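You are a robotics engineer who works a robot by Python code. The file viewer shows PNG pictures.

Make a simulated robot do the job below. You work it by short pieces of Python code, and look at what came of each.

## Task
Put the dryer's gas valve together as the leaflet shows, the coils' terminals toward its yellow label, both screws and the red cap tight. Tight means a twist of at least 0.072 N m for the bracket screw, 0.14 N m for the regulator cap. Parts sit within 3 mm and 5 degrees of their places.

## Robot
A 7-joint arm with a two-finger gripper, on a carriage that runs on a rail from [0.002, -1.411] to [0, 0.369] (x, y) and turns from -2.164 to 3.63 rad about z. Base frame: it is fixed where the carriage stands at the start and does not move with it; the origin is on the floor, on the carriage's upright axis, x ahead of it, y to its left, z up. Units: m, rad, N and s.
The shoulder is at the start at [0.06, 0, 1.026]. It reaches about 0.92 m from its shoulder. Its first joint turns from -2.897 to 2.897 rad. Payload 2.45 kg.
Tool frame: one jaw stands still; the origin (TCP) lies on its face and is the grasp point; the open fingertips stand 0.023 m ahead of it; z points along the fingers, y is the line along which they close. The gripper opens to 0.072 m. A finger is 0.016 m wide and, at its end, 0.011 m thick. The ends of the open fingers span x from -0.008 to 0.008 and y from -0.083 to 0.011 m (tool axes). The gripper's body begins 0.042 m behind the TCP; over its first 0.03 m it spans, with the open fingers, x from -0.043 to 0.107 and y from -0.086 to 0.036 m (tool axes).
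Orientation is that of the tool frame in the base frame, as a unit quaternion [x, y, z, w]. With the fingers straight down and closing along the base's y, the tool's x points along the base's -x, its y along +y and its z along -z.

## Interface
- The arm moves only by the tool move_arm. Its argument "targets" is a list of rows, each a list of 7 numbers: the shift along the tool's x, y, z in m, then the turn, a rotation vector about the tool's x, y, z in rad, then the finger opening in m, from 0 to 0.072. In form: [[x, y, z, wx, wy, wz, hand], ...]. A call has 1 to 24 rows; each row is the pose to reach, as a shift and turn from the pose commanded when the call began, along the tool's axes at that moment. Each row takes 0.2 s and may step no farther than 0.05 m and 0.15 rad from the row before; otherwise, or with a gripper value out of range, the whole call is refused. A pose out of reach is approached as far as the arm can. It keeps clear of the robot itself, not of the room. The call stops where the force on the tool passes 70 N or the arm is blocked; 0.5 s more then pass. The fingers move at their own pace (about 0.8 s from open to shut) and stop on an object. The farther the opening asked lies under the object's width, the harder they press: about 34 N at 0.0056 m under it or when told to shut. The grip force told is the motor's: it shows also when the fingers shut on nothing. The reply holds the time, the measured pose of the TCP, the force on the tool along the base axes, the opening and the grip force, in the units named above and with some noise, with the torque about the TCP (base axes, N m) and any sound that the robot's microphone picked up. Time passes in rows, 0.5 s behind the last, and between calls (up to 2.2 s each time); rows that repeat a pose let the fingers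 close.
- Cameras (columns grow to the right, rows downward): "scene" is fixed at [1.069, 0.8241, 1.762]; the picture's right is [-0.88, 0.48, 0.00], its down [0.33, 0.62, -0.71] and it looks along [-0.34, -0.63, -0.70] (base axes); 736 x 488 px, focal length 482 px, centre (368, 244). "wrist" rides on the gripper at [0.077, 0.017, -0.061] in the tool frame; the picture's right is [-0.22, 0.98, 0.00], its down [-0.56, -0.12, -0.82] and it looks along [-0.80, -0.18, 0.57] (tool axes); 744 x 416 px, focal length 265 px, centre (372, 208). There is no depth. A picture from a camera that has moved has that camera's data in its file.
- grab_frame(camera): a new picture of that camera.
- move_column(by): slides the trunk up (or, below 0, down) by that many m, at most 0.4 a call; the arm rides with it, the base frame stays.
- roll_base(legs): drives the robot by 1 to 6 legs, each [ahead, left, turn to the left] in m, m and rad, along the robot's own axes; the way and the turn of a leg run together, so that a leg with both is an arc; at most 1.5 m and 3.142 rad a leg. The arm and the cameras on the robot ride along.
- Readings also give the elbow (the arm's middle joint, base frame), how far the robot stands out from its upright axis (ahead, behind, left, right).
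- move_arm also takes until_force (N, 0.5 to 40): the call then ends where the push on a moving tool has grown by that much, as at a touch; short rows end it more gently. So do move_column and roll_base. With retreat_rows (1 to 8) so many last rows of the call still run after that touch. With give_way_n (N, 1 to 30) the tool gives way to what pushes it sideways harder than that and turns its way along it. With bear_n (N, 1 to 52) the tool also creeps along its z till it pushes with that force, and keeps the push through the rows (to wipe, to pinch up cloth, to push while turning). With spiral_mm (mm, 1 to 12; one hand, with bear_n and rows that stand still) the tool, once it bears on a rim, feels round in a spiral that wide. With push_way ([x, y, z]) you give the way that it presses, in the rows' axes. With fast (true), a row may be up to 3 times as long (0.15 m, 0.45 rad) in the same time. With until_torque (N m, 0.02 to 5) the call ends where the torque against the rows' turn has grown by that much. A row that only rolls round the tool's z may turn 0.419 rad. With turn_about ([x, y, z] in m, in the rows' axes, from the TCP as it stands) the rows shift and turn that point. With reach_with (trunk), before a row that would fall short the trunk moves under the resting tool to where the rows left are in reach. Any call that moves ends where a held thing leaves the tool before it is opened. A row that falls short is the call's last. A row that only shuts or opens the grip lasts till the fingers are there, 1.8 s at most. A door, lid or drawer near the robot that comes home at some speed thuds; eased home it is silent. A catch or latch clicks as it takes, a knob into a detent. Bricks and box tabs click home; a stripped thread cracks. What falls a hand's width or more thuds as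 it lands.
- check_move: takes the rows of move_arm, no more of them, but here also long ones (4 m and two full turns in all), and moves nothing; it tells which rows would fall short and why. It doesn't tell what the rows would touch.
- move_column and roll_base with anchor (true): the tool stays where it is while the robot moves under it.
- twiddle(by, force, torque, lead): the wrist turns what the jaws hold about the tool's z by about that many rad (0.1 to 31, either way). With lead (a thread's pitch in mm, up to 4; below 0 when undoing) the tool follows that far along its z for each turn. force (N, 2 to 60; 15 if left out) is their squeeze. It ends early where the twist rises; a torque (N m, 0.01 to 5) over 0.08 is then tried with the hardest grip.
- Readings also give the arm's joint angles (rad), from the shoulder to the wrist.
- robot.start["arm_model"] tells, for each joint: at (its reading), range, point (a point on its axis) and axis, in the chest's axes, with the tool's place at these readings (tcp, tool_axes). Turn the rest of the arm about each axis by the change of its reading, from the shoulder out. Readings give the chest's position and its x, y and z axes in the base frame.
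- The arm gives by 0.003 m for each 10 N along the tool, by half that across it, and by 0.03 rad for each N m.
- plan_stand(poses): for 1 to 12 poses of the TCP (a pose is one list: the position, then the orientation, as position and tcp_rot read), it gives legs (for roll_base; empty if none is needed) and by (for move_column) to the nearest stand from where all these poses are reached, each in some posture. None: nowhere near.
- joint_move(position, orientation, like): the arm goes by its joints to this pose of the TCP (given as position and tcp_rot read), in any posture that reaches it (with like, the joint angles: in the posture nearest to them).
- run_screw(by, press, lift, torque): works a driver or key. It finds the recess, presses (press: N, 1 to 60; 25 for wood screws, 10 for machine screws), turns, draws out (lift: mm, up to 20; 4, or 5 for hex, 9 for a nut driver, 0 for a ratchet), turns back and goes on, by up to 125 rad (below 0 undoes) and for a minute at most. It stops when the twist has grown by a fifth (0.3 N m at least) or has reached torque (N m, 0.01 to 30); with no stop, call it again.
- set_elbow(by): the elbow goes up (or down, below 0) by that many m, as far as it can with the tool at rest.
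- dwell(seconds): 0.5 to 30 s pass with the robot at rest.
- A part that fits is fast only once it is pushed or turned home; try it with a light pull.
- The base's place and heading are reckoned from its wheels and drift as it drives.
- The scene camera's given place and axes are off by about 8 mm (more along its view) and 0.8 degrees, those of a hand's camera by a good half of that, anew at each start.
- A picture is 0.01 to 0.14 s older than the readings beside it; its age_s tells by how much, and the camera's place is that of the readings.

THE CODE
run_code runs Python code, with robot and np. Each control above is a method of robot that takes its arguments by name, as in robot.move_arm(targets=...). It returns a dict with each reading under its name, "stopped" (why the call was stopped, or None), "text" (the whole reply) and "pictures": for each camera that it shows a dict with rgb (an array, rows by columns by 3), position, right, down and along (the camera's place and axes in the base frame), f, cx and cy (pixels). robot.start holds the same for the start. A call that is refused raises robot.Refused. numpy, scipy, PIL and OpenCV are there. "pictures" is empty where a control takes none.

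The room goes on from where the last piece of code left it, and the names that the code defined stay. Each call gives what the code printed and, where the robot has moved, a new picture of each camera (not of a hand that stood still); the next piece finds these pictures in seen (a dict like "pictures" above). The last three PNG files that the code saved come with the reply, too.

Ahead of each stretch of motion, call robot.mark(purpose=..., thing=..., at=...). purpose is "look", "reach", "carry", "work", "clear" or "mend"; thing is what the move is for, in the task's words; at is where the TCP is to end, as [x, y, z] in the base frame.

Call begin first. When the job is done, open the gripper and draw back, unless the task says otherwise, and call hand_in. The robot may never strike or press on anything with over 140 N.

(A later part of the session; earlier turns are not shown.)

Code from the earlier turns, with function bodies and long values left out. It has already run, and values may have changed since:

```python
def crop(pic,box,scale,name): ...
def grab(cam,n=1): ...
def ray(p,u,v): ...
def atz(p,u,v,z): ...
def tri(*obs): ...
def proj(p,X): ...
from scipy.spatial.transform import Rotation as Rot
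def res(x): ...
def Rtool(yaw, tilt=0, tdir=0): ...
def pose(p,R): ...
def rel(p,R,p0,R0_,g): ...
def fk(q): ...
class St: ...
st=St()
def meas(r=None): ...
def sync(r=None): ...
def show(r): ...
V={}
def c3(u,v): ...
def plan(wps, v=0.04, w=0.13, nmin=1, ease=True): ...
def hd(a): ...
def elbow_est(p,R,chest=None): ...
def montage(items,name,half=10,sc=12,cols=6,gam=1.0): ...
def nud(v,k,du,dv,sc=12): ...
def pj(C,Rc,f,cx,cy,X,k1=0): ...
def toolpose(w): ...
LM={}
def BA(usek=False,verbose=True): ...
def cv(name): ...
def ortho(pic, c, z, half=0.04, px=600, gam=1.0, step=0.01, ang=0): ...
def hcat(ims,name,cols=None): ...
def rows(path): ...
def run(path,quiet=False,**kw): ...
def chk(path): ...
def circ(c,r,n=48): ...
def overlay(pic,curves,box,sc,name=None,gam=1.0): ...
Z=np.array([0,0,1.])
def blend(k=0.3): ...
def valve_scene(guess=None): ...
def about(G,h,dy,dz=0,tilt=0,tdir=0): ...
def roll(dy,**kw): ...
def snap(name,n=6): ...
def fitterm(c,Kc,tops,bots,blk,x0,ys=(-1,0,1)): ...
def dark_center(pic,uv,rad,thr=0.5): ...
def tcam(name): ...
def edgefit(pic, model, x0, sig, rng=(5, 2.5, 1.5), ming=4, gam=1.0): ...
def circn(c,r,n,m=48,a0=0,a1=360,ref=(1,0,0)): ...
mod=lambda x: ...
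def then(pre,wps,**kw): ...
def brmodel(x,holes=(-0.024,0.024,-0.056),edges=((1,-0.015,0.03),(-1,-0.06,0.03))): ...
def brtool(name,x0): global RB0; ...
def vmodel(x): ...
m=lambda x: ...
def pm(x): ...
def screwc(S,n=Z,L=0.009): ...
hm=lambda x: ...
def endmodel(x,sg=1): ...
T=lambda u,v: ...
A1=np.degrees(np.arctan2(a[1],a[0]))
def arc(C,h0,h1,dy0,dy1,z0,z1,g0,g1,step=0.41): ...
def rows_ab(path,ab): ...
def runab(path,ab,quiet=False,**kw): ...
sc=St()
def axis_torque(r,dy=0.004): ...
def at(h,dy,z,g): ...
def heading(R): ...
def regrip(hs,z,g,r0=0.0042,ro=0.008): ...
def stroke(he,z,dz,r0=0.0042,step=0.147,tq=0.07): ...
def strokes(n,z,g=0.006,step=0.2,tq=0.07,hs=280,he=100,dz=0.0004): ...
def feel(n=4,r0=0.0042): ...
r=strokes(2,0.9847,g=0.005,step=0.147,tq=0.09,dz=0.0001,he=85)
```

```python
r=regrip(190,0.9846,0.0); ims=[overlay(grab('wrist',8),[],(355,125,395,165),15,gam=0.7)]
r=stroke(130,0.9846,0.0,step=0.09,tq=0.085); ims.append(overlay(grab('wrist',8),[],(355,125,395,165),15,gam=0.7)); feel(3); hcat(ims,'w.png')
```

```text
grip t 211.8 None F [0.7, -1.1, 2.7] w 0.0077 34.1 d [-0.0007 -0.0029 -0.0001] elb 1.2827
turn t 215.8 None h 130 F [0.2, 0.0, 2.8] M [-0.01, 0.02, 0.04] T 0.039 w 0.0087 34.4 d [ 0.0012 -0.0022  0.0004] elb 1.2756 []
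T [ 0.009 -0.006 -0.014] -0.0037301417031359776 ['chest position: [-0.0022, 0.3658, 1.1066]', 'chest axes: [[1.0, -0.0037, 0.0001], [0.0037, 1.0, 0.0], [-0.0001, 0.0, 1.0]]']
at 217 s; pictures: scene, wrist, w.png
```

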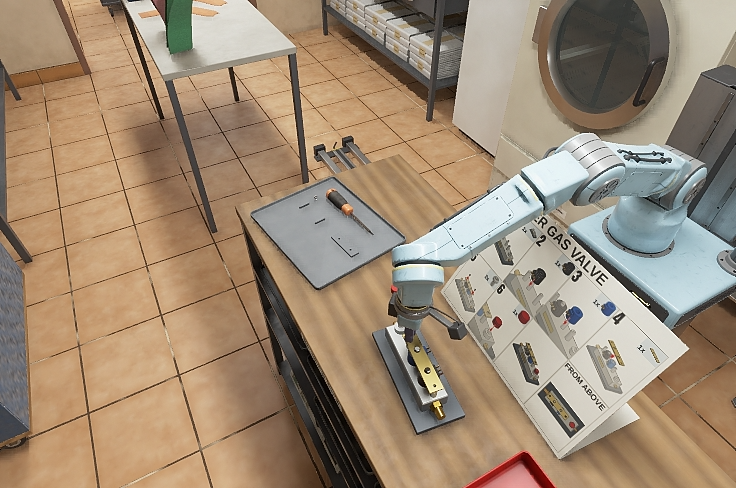

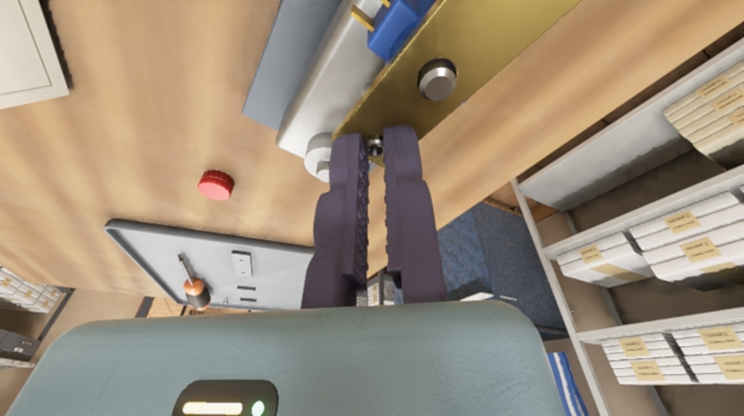

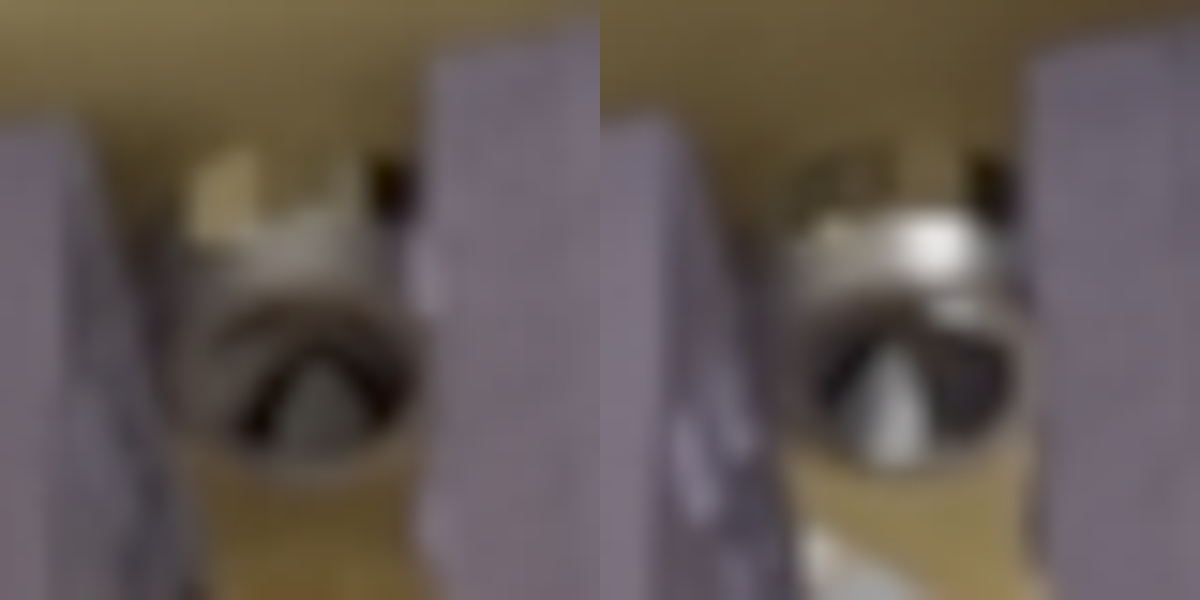

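```python
r=regrip(260,0.9851,0.0); ims=[overlay(grab('wrist',8),[],(345,110,405,170),10,gam=0.7)]
r=robot.twiddle(by=1.6,lead=0.8,force=34,torque=0.12); st.last=r; sync(); show(r); print(heading(st.R)); st.g=r['grip_width']
ims.append(overlay(grab('wrist',8),[],(345,110,405,170),10,gam=0.7)); hcat(ims,'w.png')
```

```text
grip t 219.8 None F [0.0, -0.9, -0.2] w 0.0073 33.6 d [ 0.0017 -0.0021 -0.0004] elb 1.2815
t 229.1 stop: None | p [0.7293, 0.3768, 0.9839] F [1.8, 4.2, 0.3] M [0.06, -0.01, 0.0] g 0.014 0.1
   q [-0.066, 1.019, -0.112, 1.051, -0.23, 1.258, -0.117] elb [0.4267, 0.3847, 1.2873] chest [-0.0019, 0.3661, 1.1066] base [-0.0007, 0.3662, -0.002]
    ['mean force: [2.13, 2.84, -0.24]', 'fingers rolled: 1.606', 'strokes: 3']
163.78635610135305
at 229 s; pictures: scene, wrist, w.png
```

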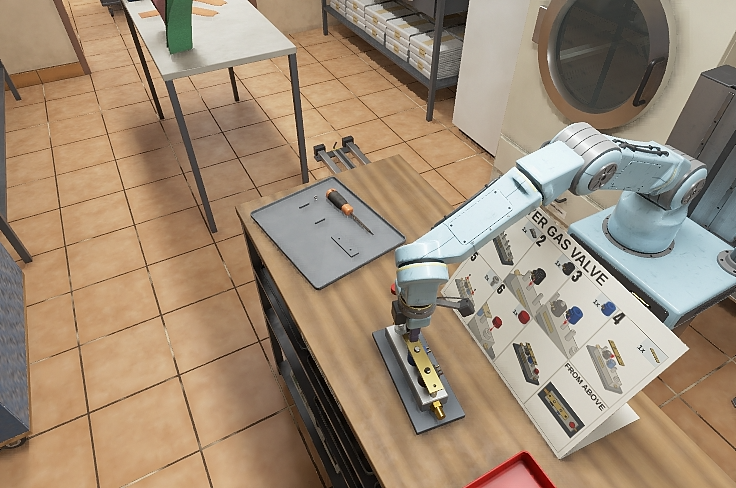

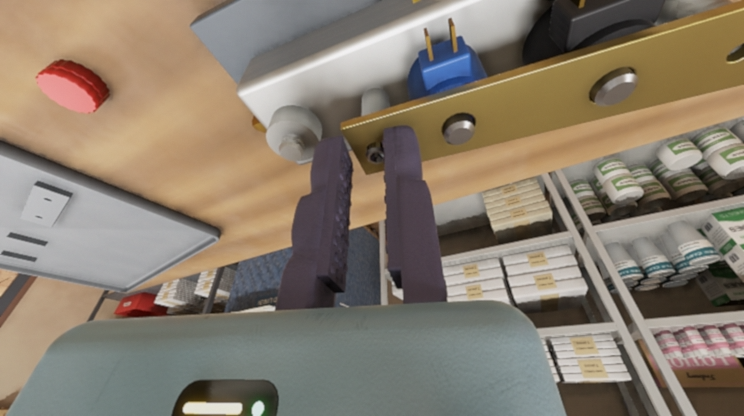

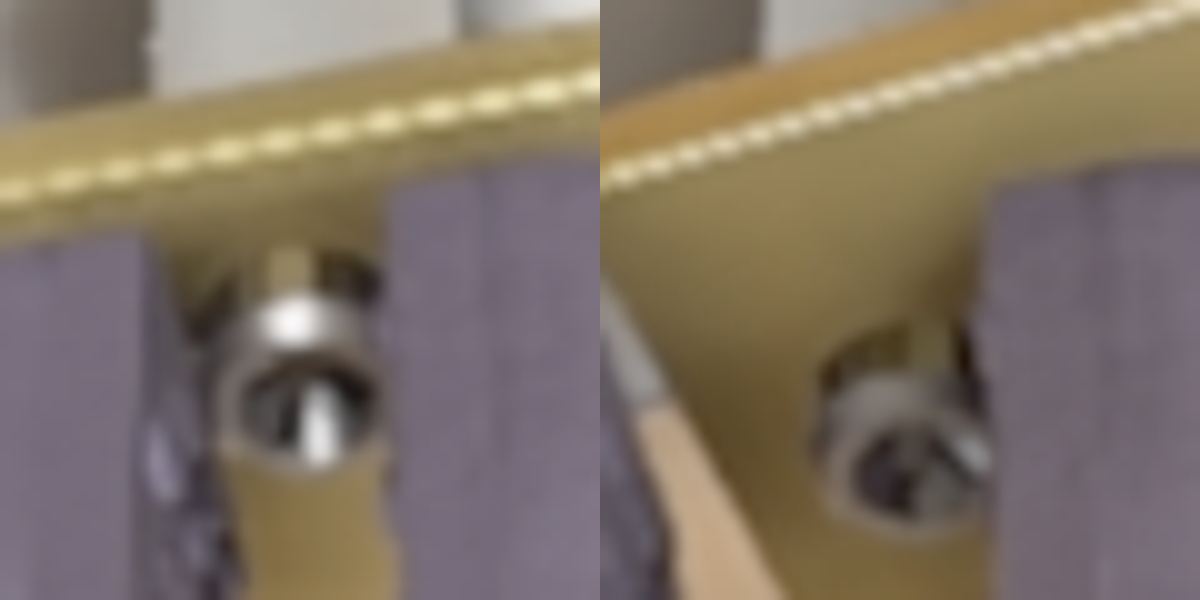

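```python
snap('t9',6); P_,R_=toolpose(V['t9']); st.R=R_; sc.h=heading(R_)
Pv=sc.C-R_@np.array([-0.002,-0.0040,0])-np.array([0.0006,0.0009,0]); Pv[2]=P_[2]+0.0005
Pm=P_-np.array([0.0005,-0.0015,-0.0005])-np.array([0.0006,0.0009,0]); print(Pv,Pm); st.P=(2*Pv+Pm)/3
h=sc.h
r=run([at(h,0.0045,0.9848,0.013),at(h,0.0041,0.9848,0.013),at(h,0.0041,0.9848,0.0)])
ims=[overlay(grab('wrist',8),[],(345,110,405,170),10,gam=0.7)]
r=stroke(h-5,0.9848,0.0,r0=0.0041,step=0.015,tq=None); feel(2)
ims.append(overlay(grab('wrist',8),[],(345,110,405,170),10,gam=0.7)); hcat(ims,'w.png')
```

```text
[0.7298 0.3764 0.9853] [0.7286 0.3779 0.9853]
t 230.4 stop: None | p [0.7317, 0.3767, 0.984] F [1.6, 0.6, -0.4] M [0.02, -0.02, 0.02] g 0.0085 33.9
   q [-0.07, 1.037, -0.119, 1.014, -0.25, 1.3, -0.131] elb [0.4267, 0.3852, 1.2823] chest [-0.002, 0.366, 1.1066] base [-0.0007, 0.3662, -0.002]
    ["joints allow a turn about the tool's z of: [4.363, -3.142]"]
turn t 232.1 None h 159 F [-0.7, 3.7, 0.6] M [0.08, -0.02, 0.05] T 0.058 w 0.0088 33.8 d [-0.0007  0.     -0.0009] elb 1.2821 []
T [0.053 0.093] 0.07267344403573306 ['chest position: [-0.0022, 0.3661, 1.1066]', 'chest axes: [[1.0, -0.0037, 0.0001], [0.0037, 1.0, -0.0002], [-0.0001, 0.0002, 1.0]]']
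at 233 s; pictures: scene, wrist, w.png
```

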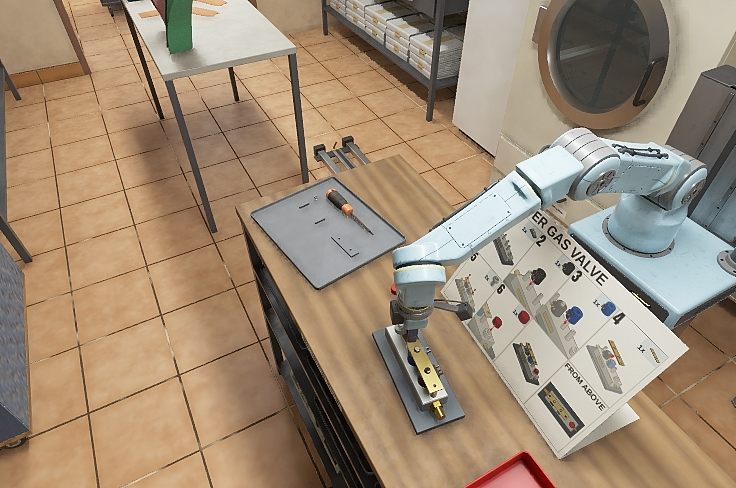

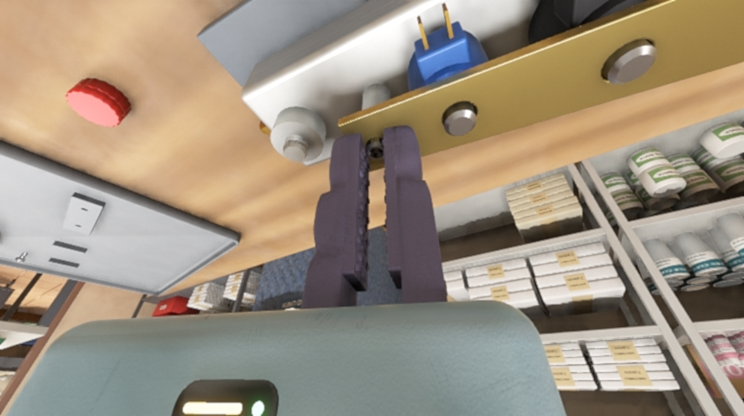

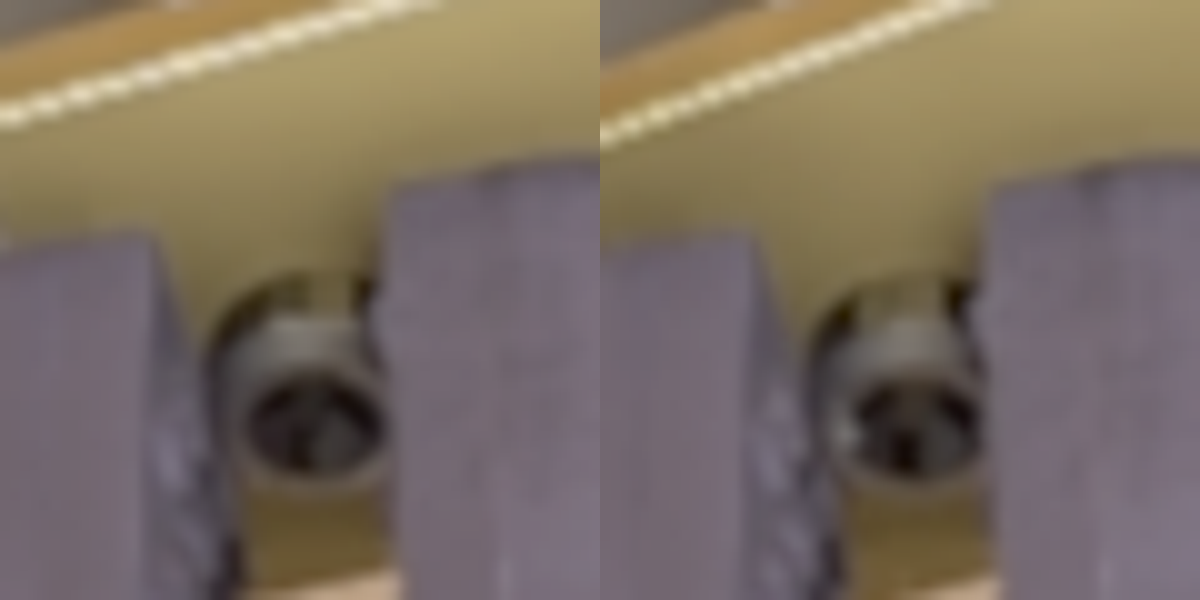

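```python
sc.C=sc.C+np.array([0,0.0006,0])
r=stroke(sc.h-12,0.9848,0.0,r0=0.0041,step=0.02,tq=None); feel(4)
overlay(grab('wrist',8),[],(345,110,405,170),10,'w.png',gam=0.7)
```

```text
turn t 235.5 None h 147 F [0.9, -0.1, 1.1] M [0.01, 0.0, 0.04] T 0.037 w 0.0085 33.7 d [-0.0009 -0.0022 -0.0005] elb 1.2786 []
T [ 0.001  0.021  0.029 -0.034] 0.004316554748507765 ['chest position: [-0.0021, 0.3659, 1.1066]', 'chest axes: [[1.0, -0.0037, 0.0], [0.0037, 1.0, 0.0], [0.0, 0.0, 1.0]]']
at 238 s; pictures: scene, wrist, w.png
```

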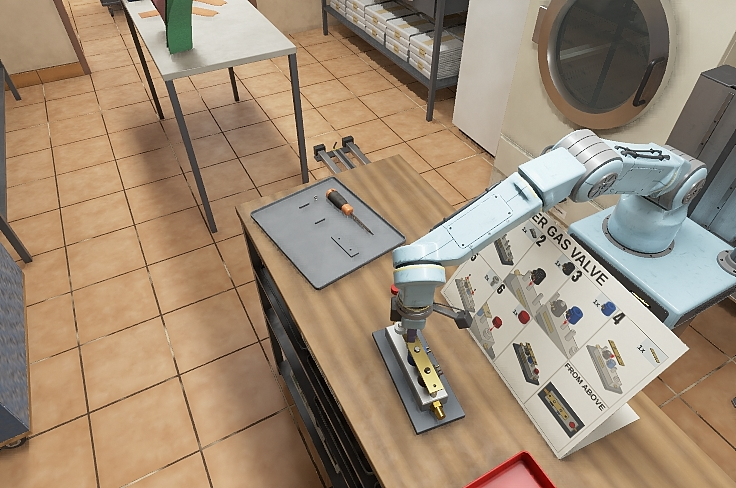

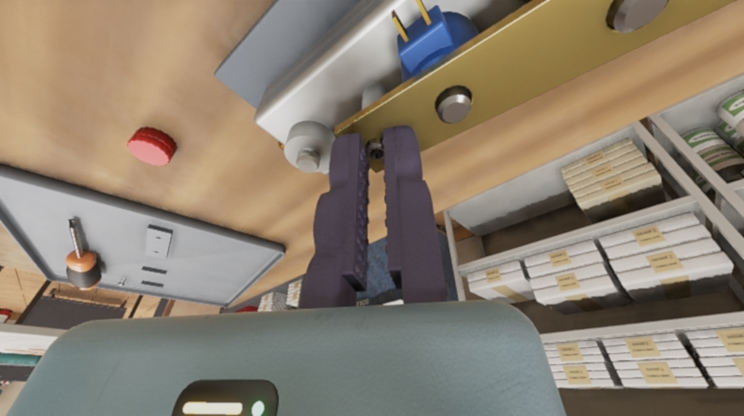

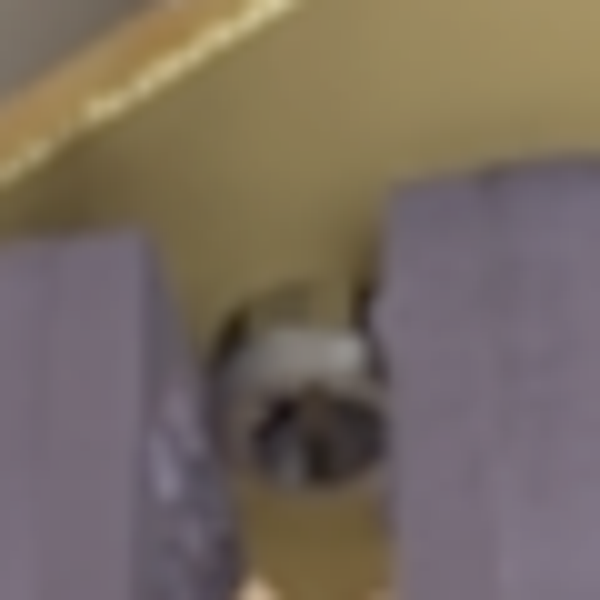

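```python
SB,er=tri((cv('S'),275+487/12,180+203/12),(cv('start'),370+207/4,503/4),(cv('u0'),1387/2,575/2),(cv('vh'),1134/2,807/2),(cv('rolled'),200+185/3,392/3)); print(SB,er)
C1=sc.C+np.array([0.0003,-0.0015,0]); print('screw 1 at',C1)
h=sc.h
pre=[(st.P,st.R,0.013),at(h,0.0075,0.987,0.017),at(h+4,0.008,1.003,0.018)]
Rs=Rtool(195); Ph=SB+0.008*Rs[:,1]+np.array([0,0.295,0.023+0.045])
path=then(pre,[(np.array([0.715,0.29,1.012]),Rtool(170)),(Ph,Rs)],v=0.04)
robot.mark(purpose='clear',thing='bracket screw',at=[float(v) for v in Ph])
t=chk(path); print(len(path),t)
if 'every' in t:
    r=run(path); blend(0.6); S8=grab('scene',8); V['S8']=S8; crop(S8,(375,315,455,410),12,'s.png')
    robot.mark(purpose='reach',thing='bracket screw',at=[float(v) for v in SB+0.004*Rs[:,1]+0.02*Z])
    if r['elbow'][2]>1.22:
        roll(-0.295); snap('s2h',10); crop(V['s2h'],(320,30,440,150),10,'w.png')
```

```text
[ 0.6898 -0.1875  0.8936] [0.0012, 0.0009, 0.0016, 0.0004, 0.0024]
screw 1 at [0.7315 0.372  0.965 ]
12 every row is in reach
t 240.4 stop: None | p [0.6878, 0.1135, 0.963] F [0.3, -0.3, -0.2] M [-0.01, -0.01, -0.01] g 0.0175 0.1
   q [0.384, 1.077, 0.017, 0.99, -0.377, 1.272, -0.988] elb [0.4073, 0.2235, 1.2635] chest [-0.0022, 0.366, 1.1066] base [-0.0007, 0.3662, -0.002]
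    ["joints allow a turn about the tool's z of: [5.236, -2.269]"]
rolled [ 0.0009 -0.2926 -0.006 ] tcp moved [-0.0006 -0.2959 -0.0015]
t 242.6 stop: None | p [0.6872, -0.1817, 0.961] F [0.0, 0.2, -0.5] M [0.02, 0.03, -0.02] g 0.0175 0.0
   q [0.384, 1.077, 0.017, 0.991, -0.375, 1.271, -0.984] elb [0.4071, -0.0723, 1.2664] chest [-0.0002, 0.0723, 1.106] base [0.0002, 0.0736, -0.008]
at 243 s; pictures: scene, wrist, s.png, w.png
```

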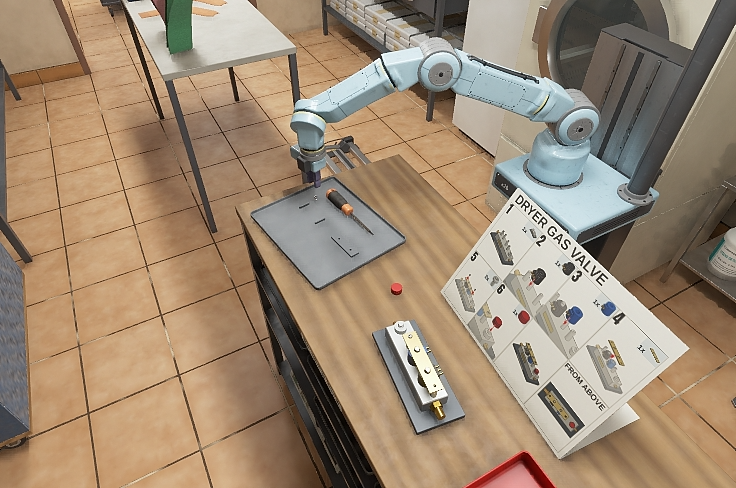

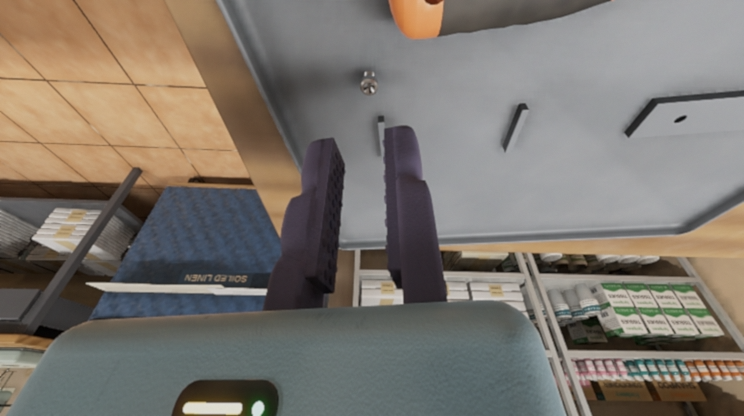

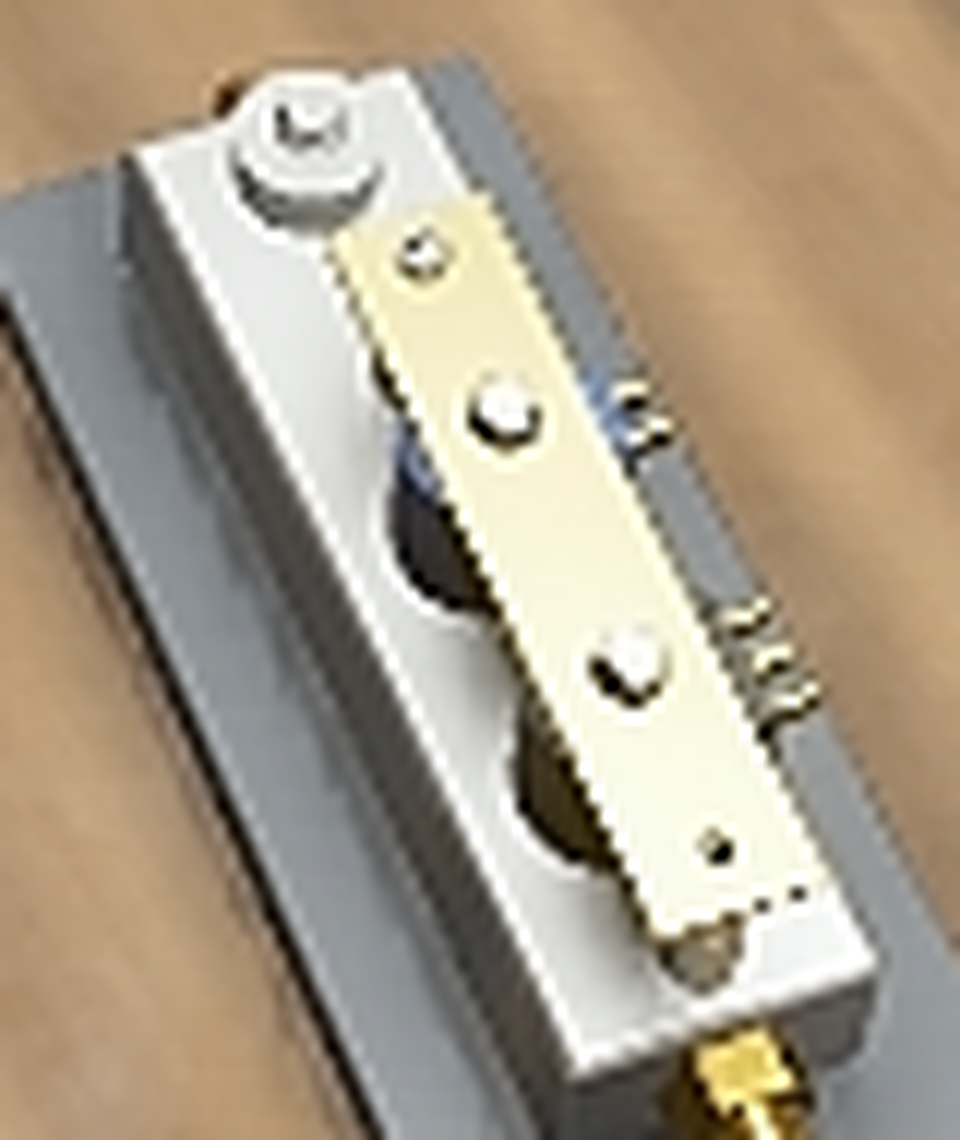

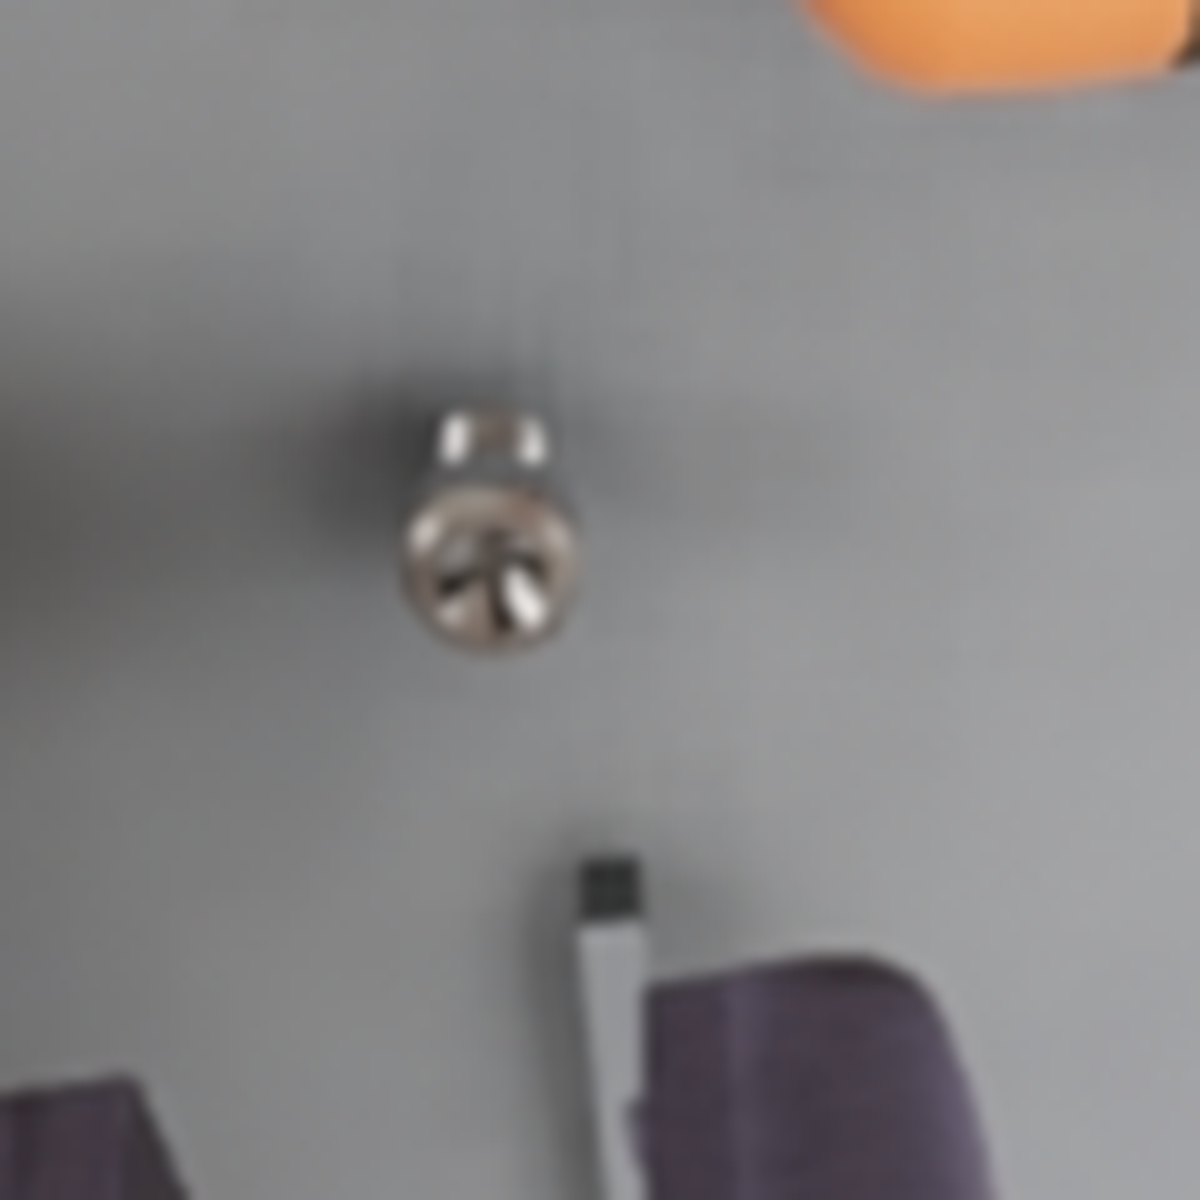

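```python
c=cv('s2h'); SB=atz(c,320+49.2,30+56.7,0.8963); print(SB,atz(c,680.5,118.5,LM['gh1'][2]),LM['gh1'],LM['blue'][2]-LM['black'][2])
P_,R_=toolpose(V['s2h']); st.P=P_.copy(); st.R=Rot.from_rotvec(0.5*Rot.from_matrix(R_@st.R.T).as_rotvec()).as_matrix()@st.R; y=Rs[:,1]
Ps=SB+0.0043*y+0.0205*Z
r=run([(Ps+0.003*y+0.028*Z,Rs,0.018),(Ps+0.0028*y+0.011*Z,Rs,0.018),(Ps+0.0023*y+0.002*Z,Rs,0.015)]); snap('s2g0',10); P_,R_=toolpose(V['s2g0']); St_=R_.T@(SB-P_); print(St_)
tc=tcam('s2g0')
hcat([overlay(tc,screwc(St_,-Z,0.009),(335,105,405,175),11,gam=0.8),overlay(tc,[],(335,105,405,175),11,gam=0.8)],'w.png')
```

```text
[ 0.6891 -0.1882  0.8963] [ 0.7029 -0.0119  0.8897] [ 0.7041 -0.0089  0.8897] 0.004276375581405034
t 243.7 stop: None | p [0.6875, -0.1822, 0.9189] F [-0.1, -0.3, -0.2] M [0.01, -0.02, -0.04] g 0.0149 0.0
   q [0.391, 1.131, 0.028, 1.012, -0.346, 1.168, -0.951] elb [0.4149, -0.0733, 1.245] chest [0.0011, 0.0716, 1.1071] base [-0.0012, 0.0696, -0.007]
    ["joints allow a turn about the tool's z of: [4.712, -2.269]"]
[-0.0001 -0.0054  0.023 ]
at 244 s; pictures: scene, wrist, w.png
```

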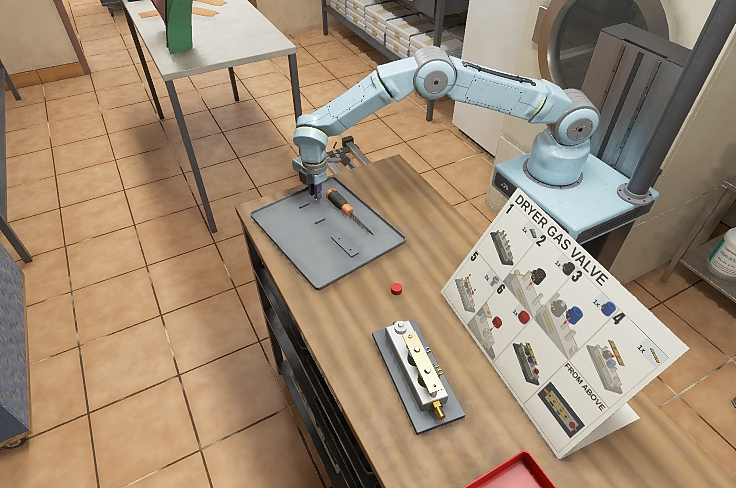

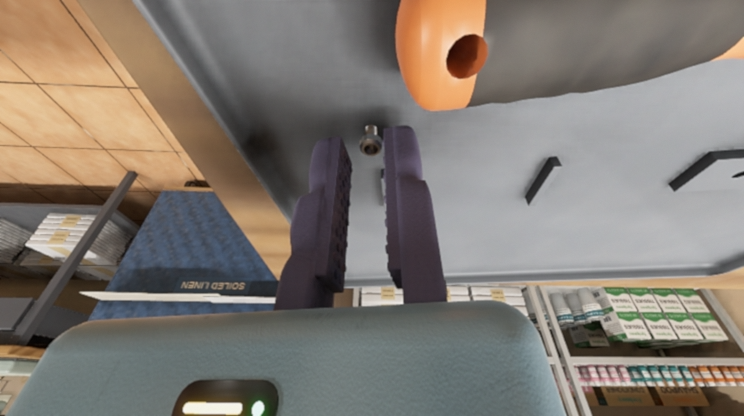

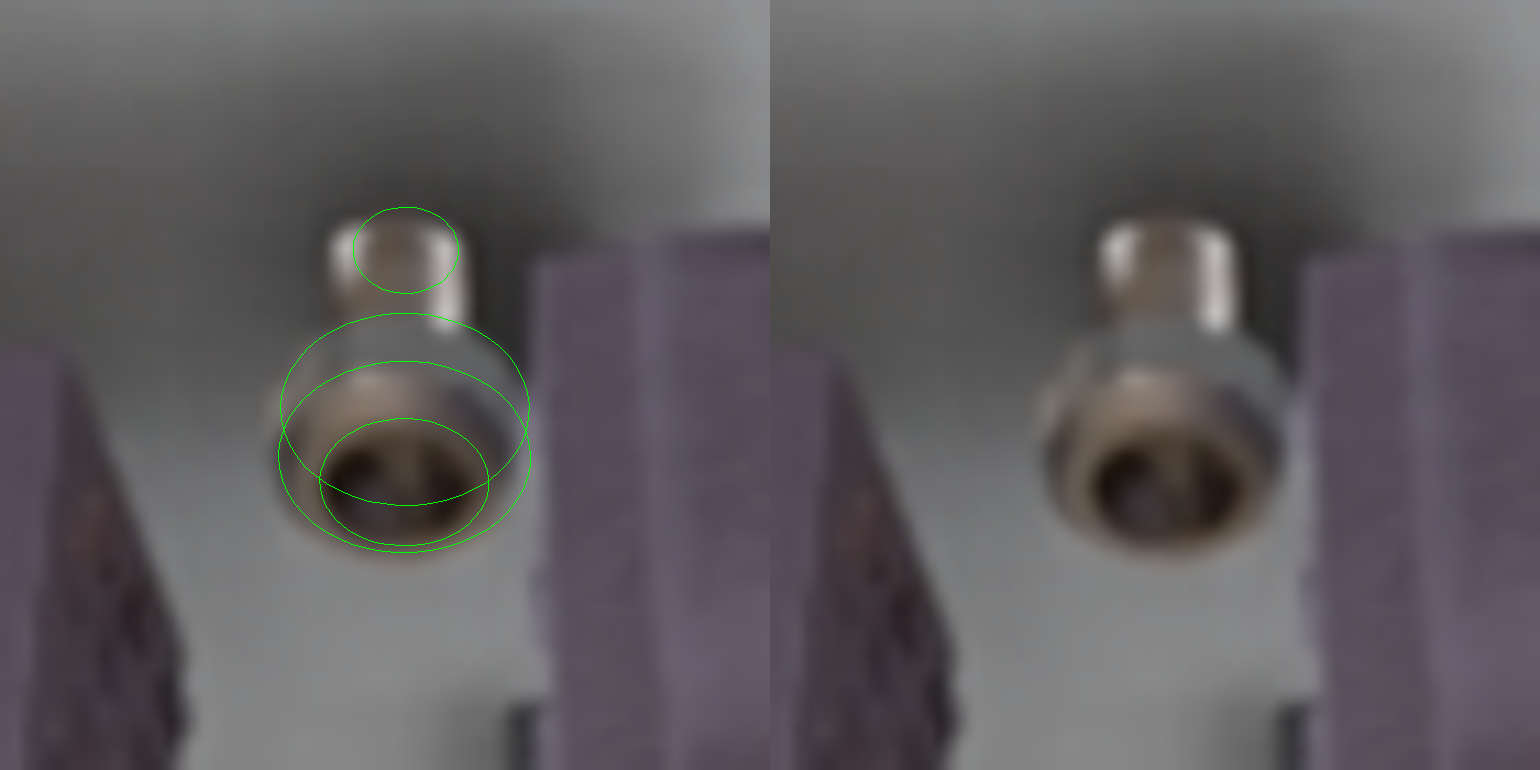

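```python
Pt=st.P-0.0015*y-0.0026*Z
r=run([(Pt+0.0008*y,Rs,0.015),(Pt,Rs,0.012),(Pt,Rs,0.012),(Pt,Rs,0.0045)]); snap('s2g',10); tc=tcam('s2g'); St_=np.array([0,-0.0041,0.020])
hcat([overlay(tc,screwc(St_,-Z,0.009),(335,105,405,175),11,gam=0.8),overlay(tc,[],(335,105,405,175),11,gam=0.8)],'w.png')
Sc=cv('S8'); H2=atz(Sc,375+717/12,315+848/12,0.9595); print(H2,atz(Sc,375+423/12,315+248/12,0.9628))
```

```text
t 244.8 stop: None | p [0.687, -0.1846, 0.9184] F [0.1, -0.2, -0.5] M [0.02, 0.04, -0.03] g 0.0073 21.8
   q [0.393, 1.138, 0.028, 1.005, -0.346, 1.168, -0.953] elb [0.4164, -0.0756, 1.2409] chest [0.001, 0.0716, 1.1071] base [-0.0013, 0.0696, -0.007]
    ['mean force: [0.12, -0.16, 0.09]', "joints allow a turn about the tool's z of: [4.712, -2.269]"]
[0.7486 0.483  0.9595] [0.7317 0.372  0.9628]
at 245 s; pictures: scene, wrist, w.png
```

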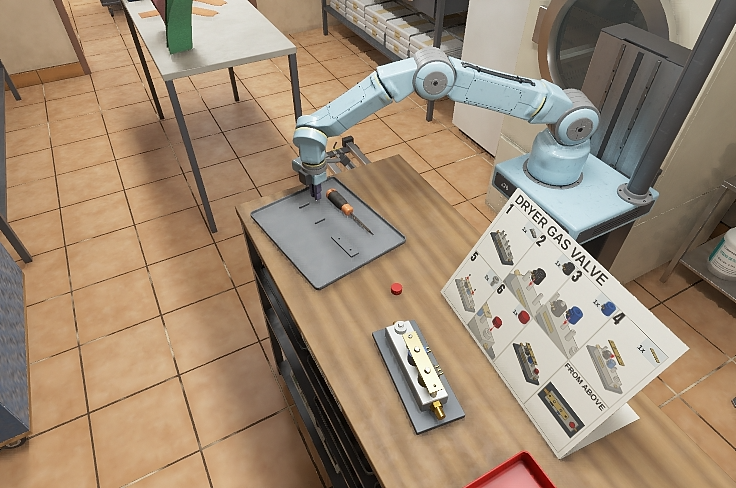

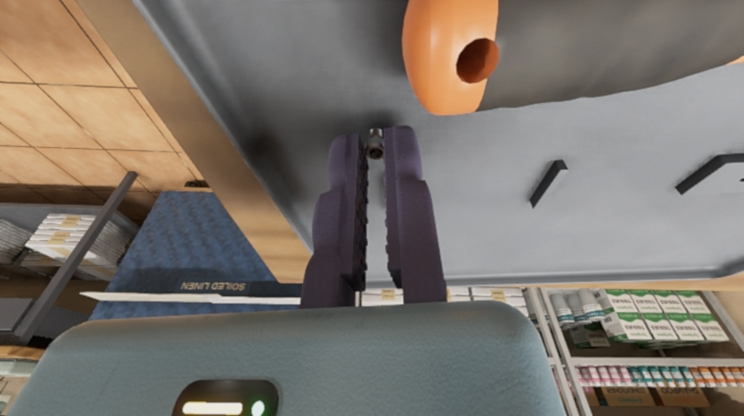

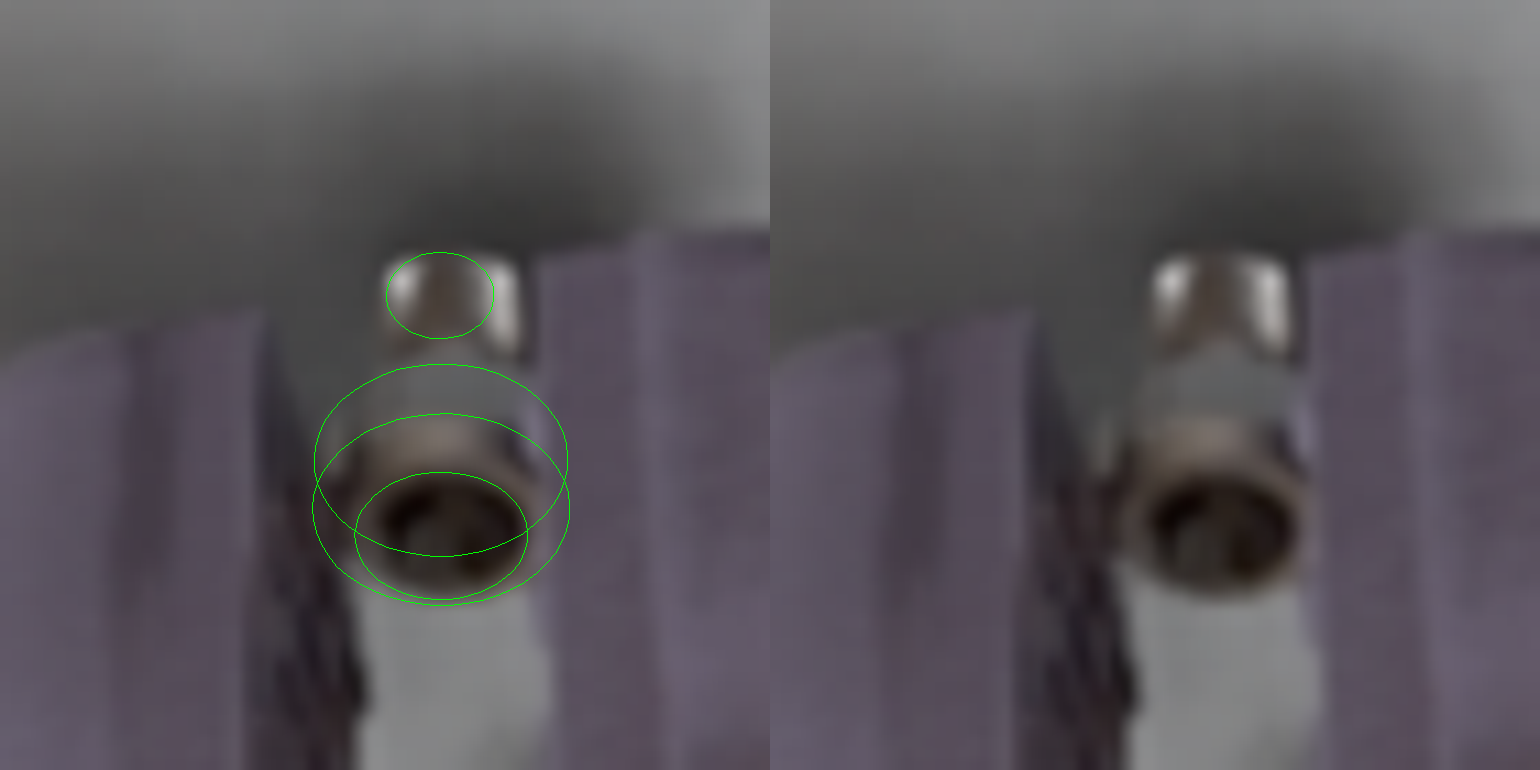

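```python
St_=np.array([0.0,-0.0038,0.0202]); tipT=St_+[0,0,0.0117]
Rp=Rtool(285); Pp=H2+0.013*Z-Rp@tipT
robot.mark(purpose='carry',thing='bracket screw',at=[float(v) for v in Pp-0.017*Z])
path=plan([(st.P+np.array([0.002,0.002,0.04]),Rtool(197)),(np.array([0.715,-0.05,1.0]),Rtool(232)),(Pp-[0,0.294,0],Rp)],v=0.04); t=chk(path); print(len(path),t)
if 'every' in t:
    r=run(path); blend(0.4); snap('s2c')
    if r['elbow'][2]>1.22 and r['grip_width']>0.0065:
        roll(0.294); snap('s2p',10); c=cv('s2p'); P_,R_=toolpose(V['s2p'])
        hcat([overlay(c,screwc(P_+R_@St_)+hm(np.r_[H2,0.003]),(310,40,430,180),6.3,gam=0.8),overlay(c,[],(310,40,430,180),6.3,gam=0.8)],'w.png')
```

```text
14 every row is in reach
t 248.0 stop: None | p [0.7451, 0.1865, 1.0059] F [0.9, 0.4, 0.1] M [-0.04, 0.01, 0.0] g 0.0073 21.0
   q [-0.066, 1.1, 0.297, 0.836, -0.702, 1.464, -1.963] elb [0.4349, 0.1071, 1.259] chest [0.0011, 0.0717, 1.1071] base [-0.0013, 0.0696, -0.007]
    ["joints allow a turn about the tool's z of: [5.76, -1.047]"]
rolled [0.0018 0.2977 0.001 ] tcp moved [ 0.0001  0.2936 -0.0003]
t 250.3 stop: None | p [0.7451, 0.481, 1.0047] F [-0.2, -0.3, 0.7] M [0.01, 0.0, 0.01] g 0.0073 20.8
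   q [-0.066, 1.1, 0.297, 0.833, -0.7, 1.464, -1.963] elb [0.4376, 0.3963, 1.259] chest [0.0004, 0.3662, 1.1057] base [0.0005, 0.3673, -0.006]
at 250 s; pictures: scene, wrist, w.png
```

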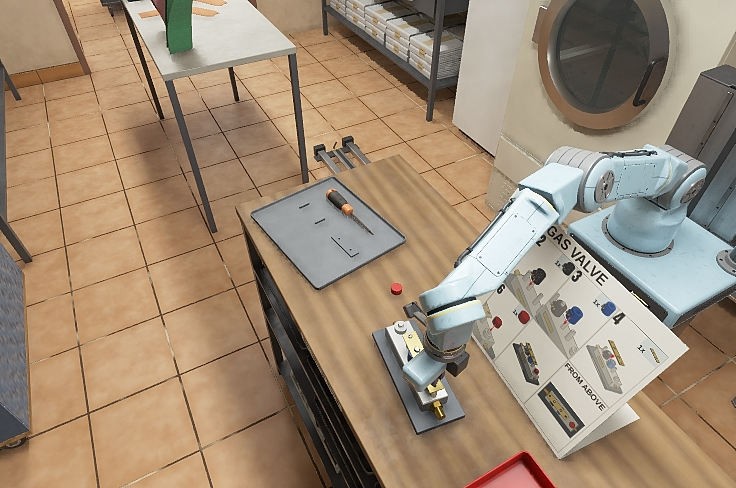

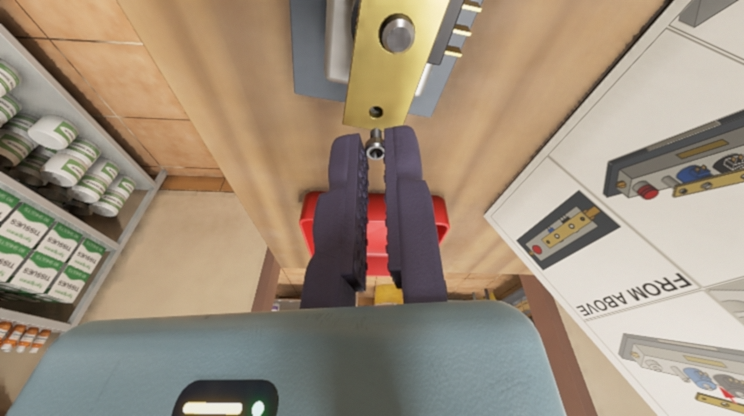

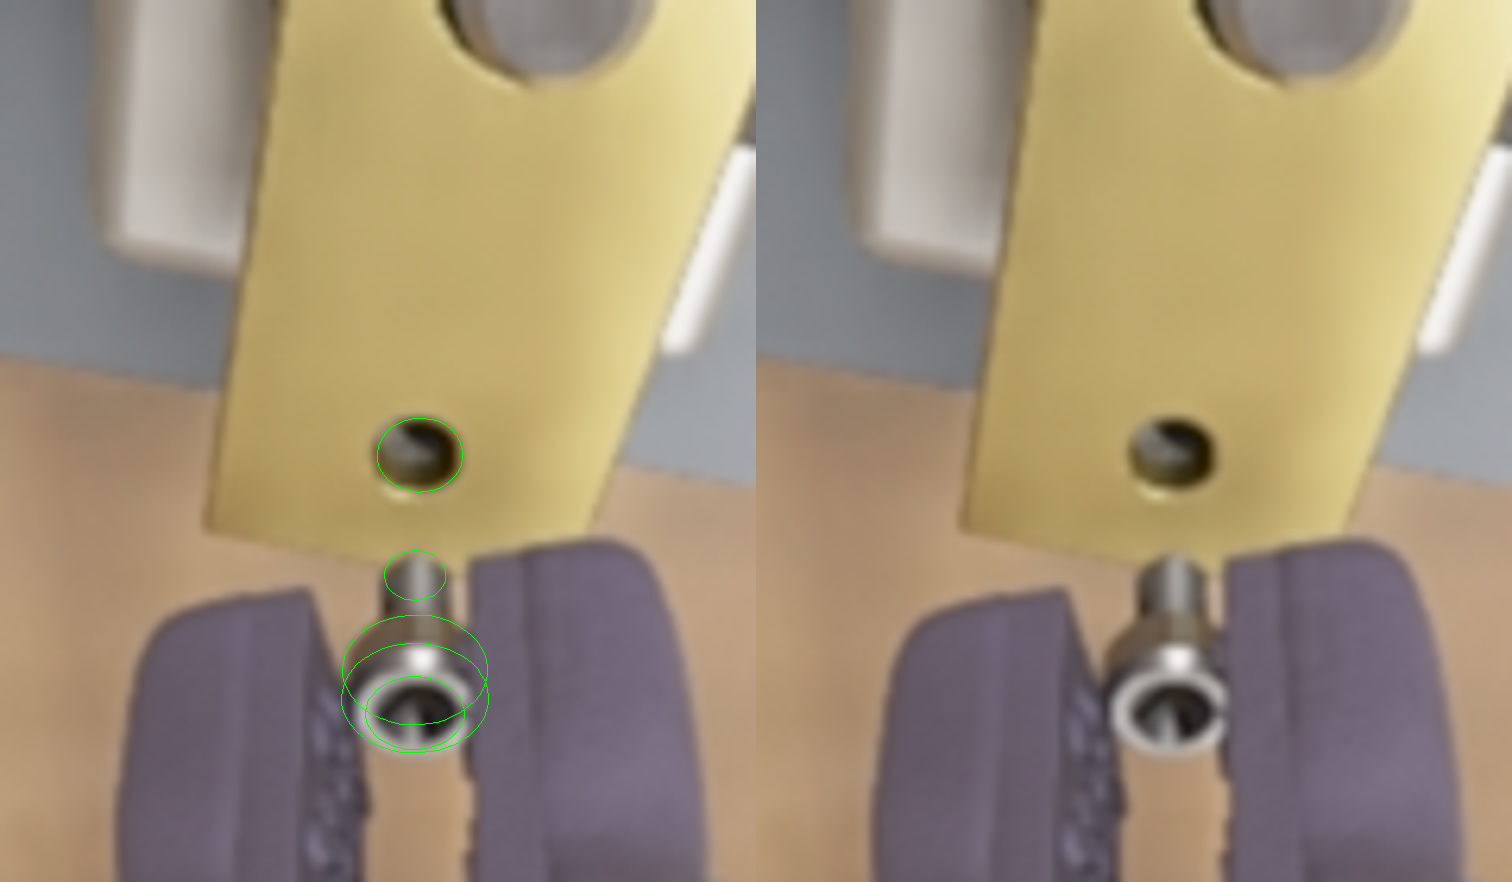

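```python
def endmodel2(x):
    a=hd(A1);n=hd(A1+90);C=np.array(x[:3]); L=np.linspace
    return [circn(C,x[3],Z,24,40,320,ref=a),L(C+x[4]*n-0.025*a,C+x[4]*n+0.004*a,24),L(C-x[4]*n-0.025*a,C-x[4]*n+0.006*a,24),circn(C-0.032*a,0.0061,Z,24,70,290,ref=a)]
x,e_,k=edgefit(c,endmodel2,np.r_[H2,0.003,0.014],[.002,.002,.0006,.0002,.0002],rng=(2,1.5,1)); print(x,e_,k,H2)
tipw=P_+R_@tipT; print('tip',tipw,R_[:,2])
st.P=P_.copy(); st.R=Rot.from_rotvec(0.5*Rot.from_matrix(R_@st.R.T).as_rotvec()).as_matrix()@st.R
P1=x[:3]-Rp@tipT
path=[(P1+d*Z,Rp,0.0045) for d in (0.009,0.005,0.002,0.0005,-0.001,-0.002,-0.003,-0.004,-0.005,-0.006,-0.007,-0.008)]
r=run(path,until_force=2.5); snap('s2p2',10); P_,R_=toolpose(V['s2p2']); print(P1-P_); c=cv('s2p2'); H2=x[:3]
hcat([overlay(c,screwc(P_+R_@St_)+endmodel2(x),(325,75,425,175),7.5,gam=0.8),overlay(c,[],(325,75,425,175),7.5,gam=0.8)],'w.png')
```

```text
[0.7487 0.4834 0.9589 0.003  0.0135] 0.2999502657484769 0.7857142857142857 [0.7486 0.483  0.9595]
tip [0.749  0.4823 0.9729] [ 0.0047  0.0032 -1.    ]
resync; off by [-0.0002 -0.0011  0.0063]
t 252.4 stop: stopped in row 8: the force on the tool changed by as much as was asked; the commanded pose now lies on the row's line, as far along as the tool got | p [0.7448, 0.4814, 0.9891] F [0.2, -2.0, -1.2] M [-0.02, 0.04, 0.03] g 0.0073 20.7
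   q [-0.065, 1.117, 0.298, 0.85, -0.693, 1.426, -1.943] elb [0.4372, 0.3973, 1.2523] chest [0.0004, 0.3667, 1.1057] base [0.0005, 0.3678, -0.006]
    ["joints allow a turn about the tool's z of: [5.76, -1.047]", "stopped in row 8: the force on the tool changed by as much as was asked; the commanded pose now lies on the row's line, as far along as the tool got"]
[0.0002 0.0003 0.0018]
at 252 s; pictures: scene, wrist, w.png
```

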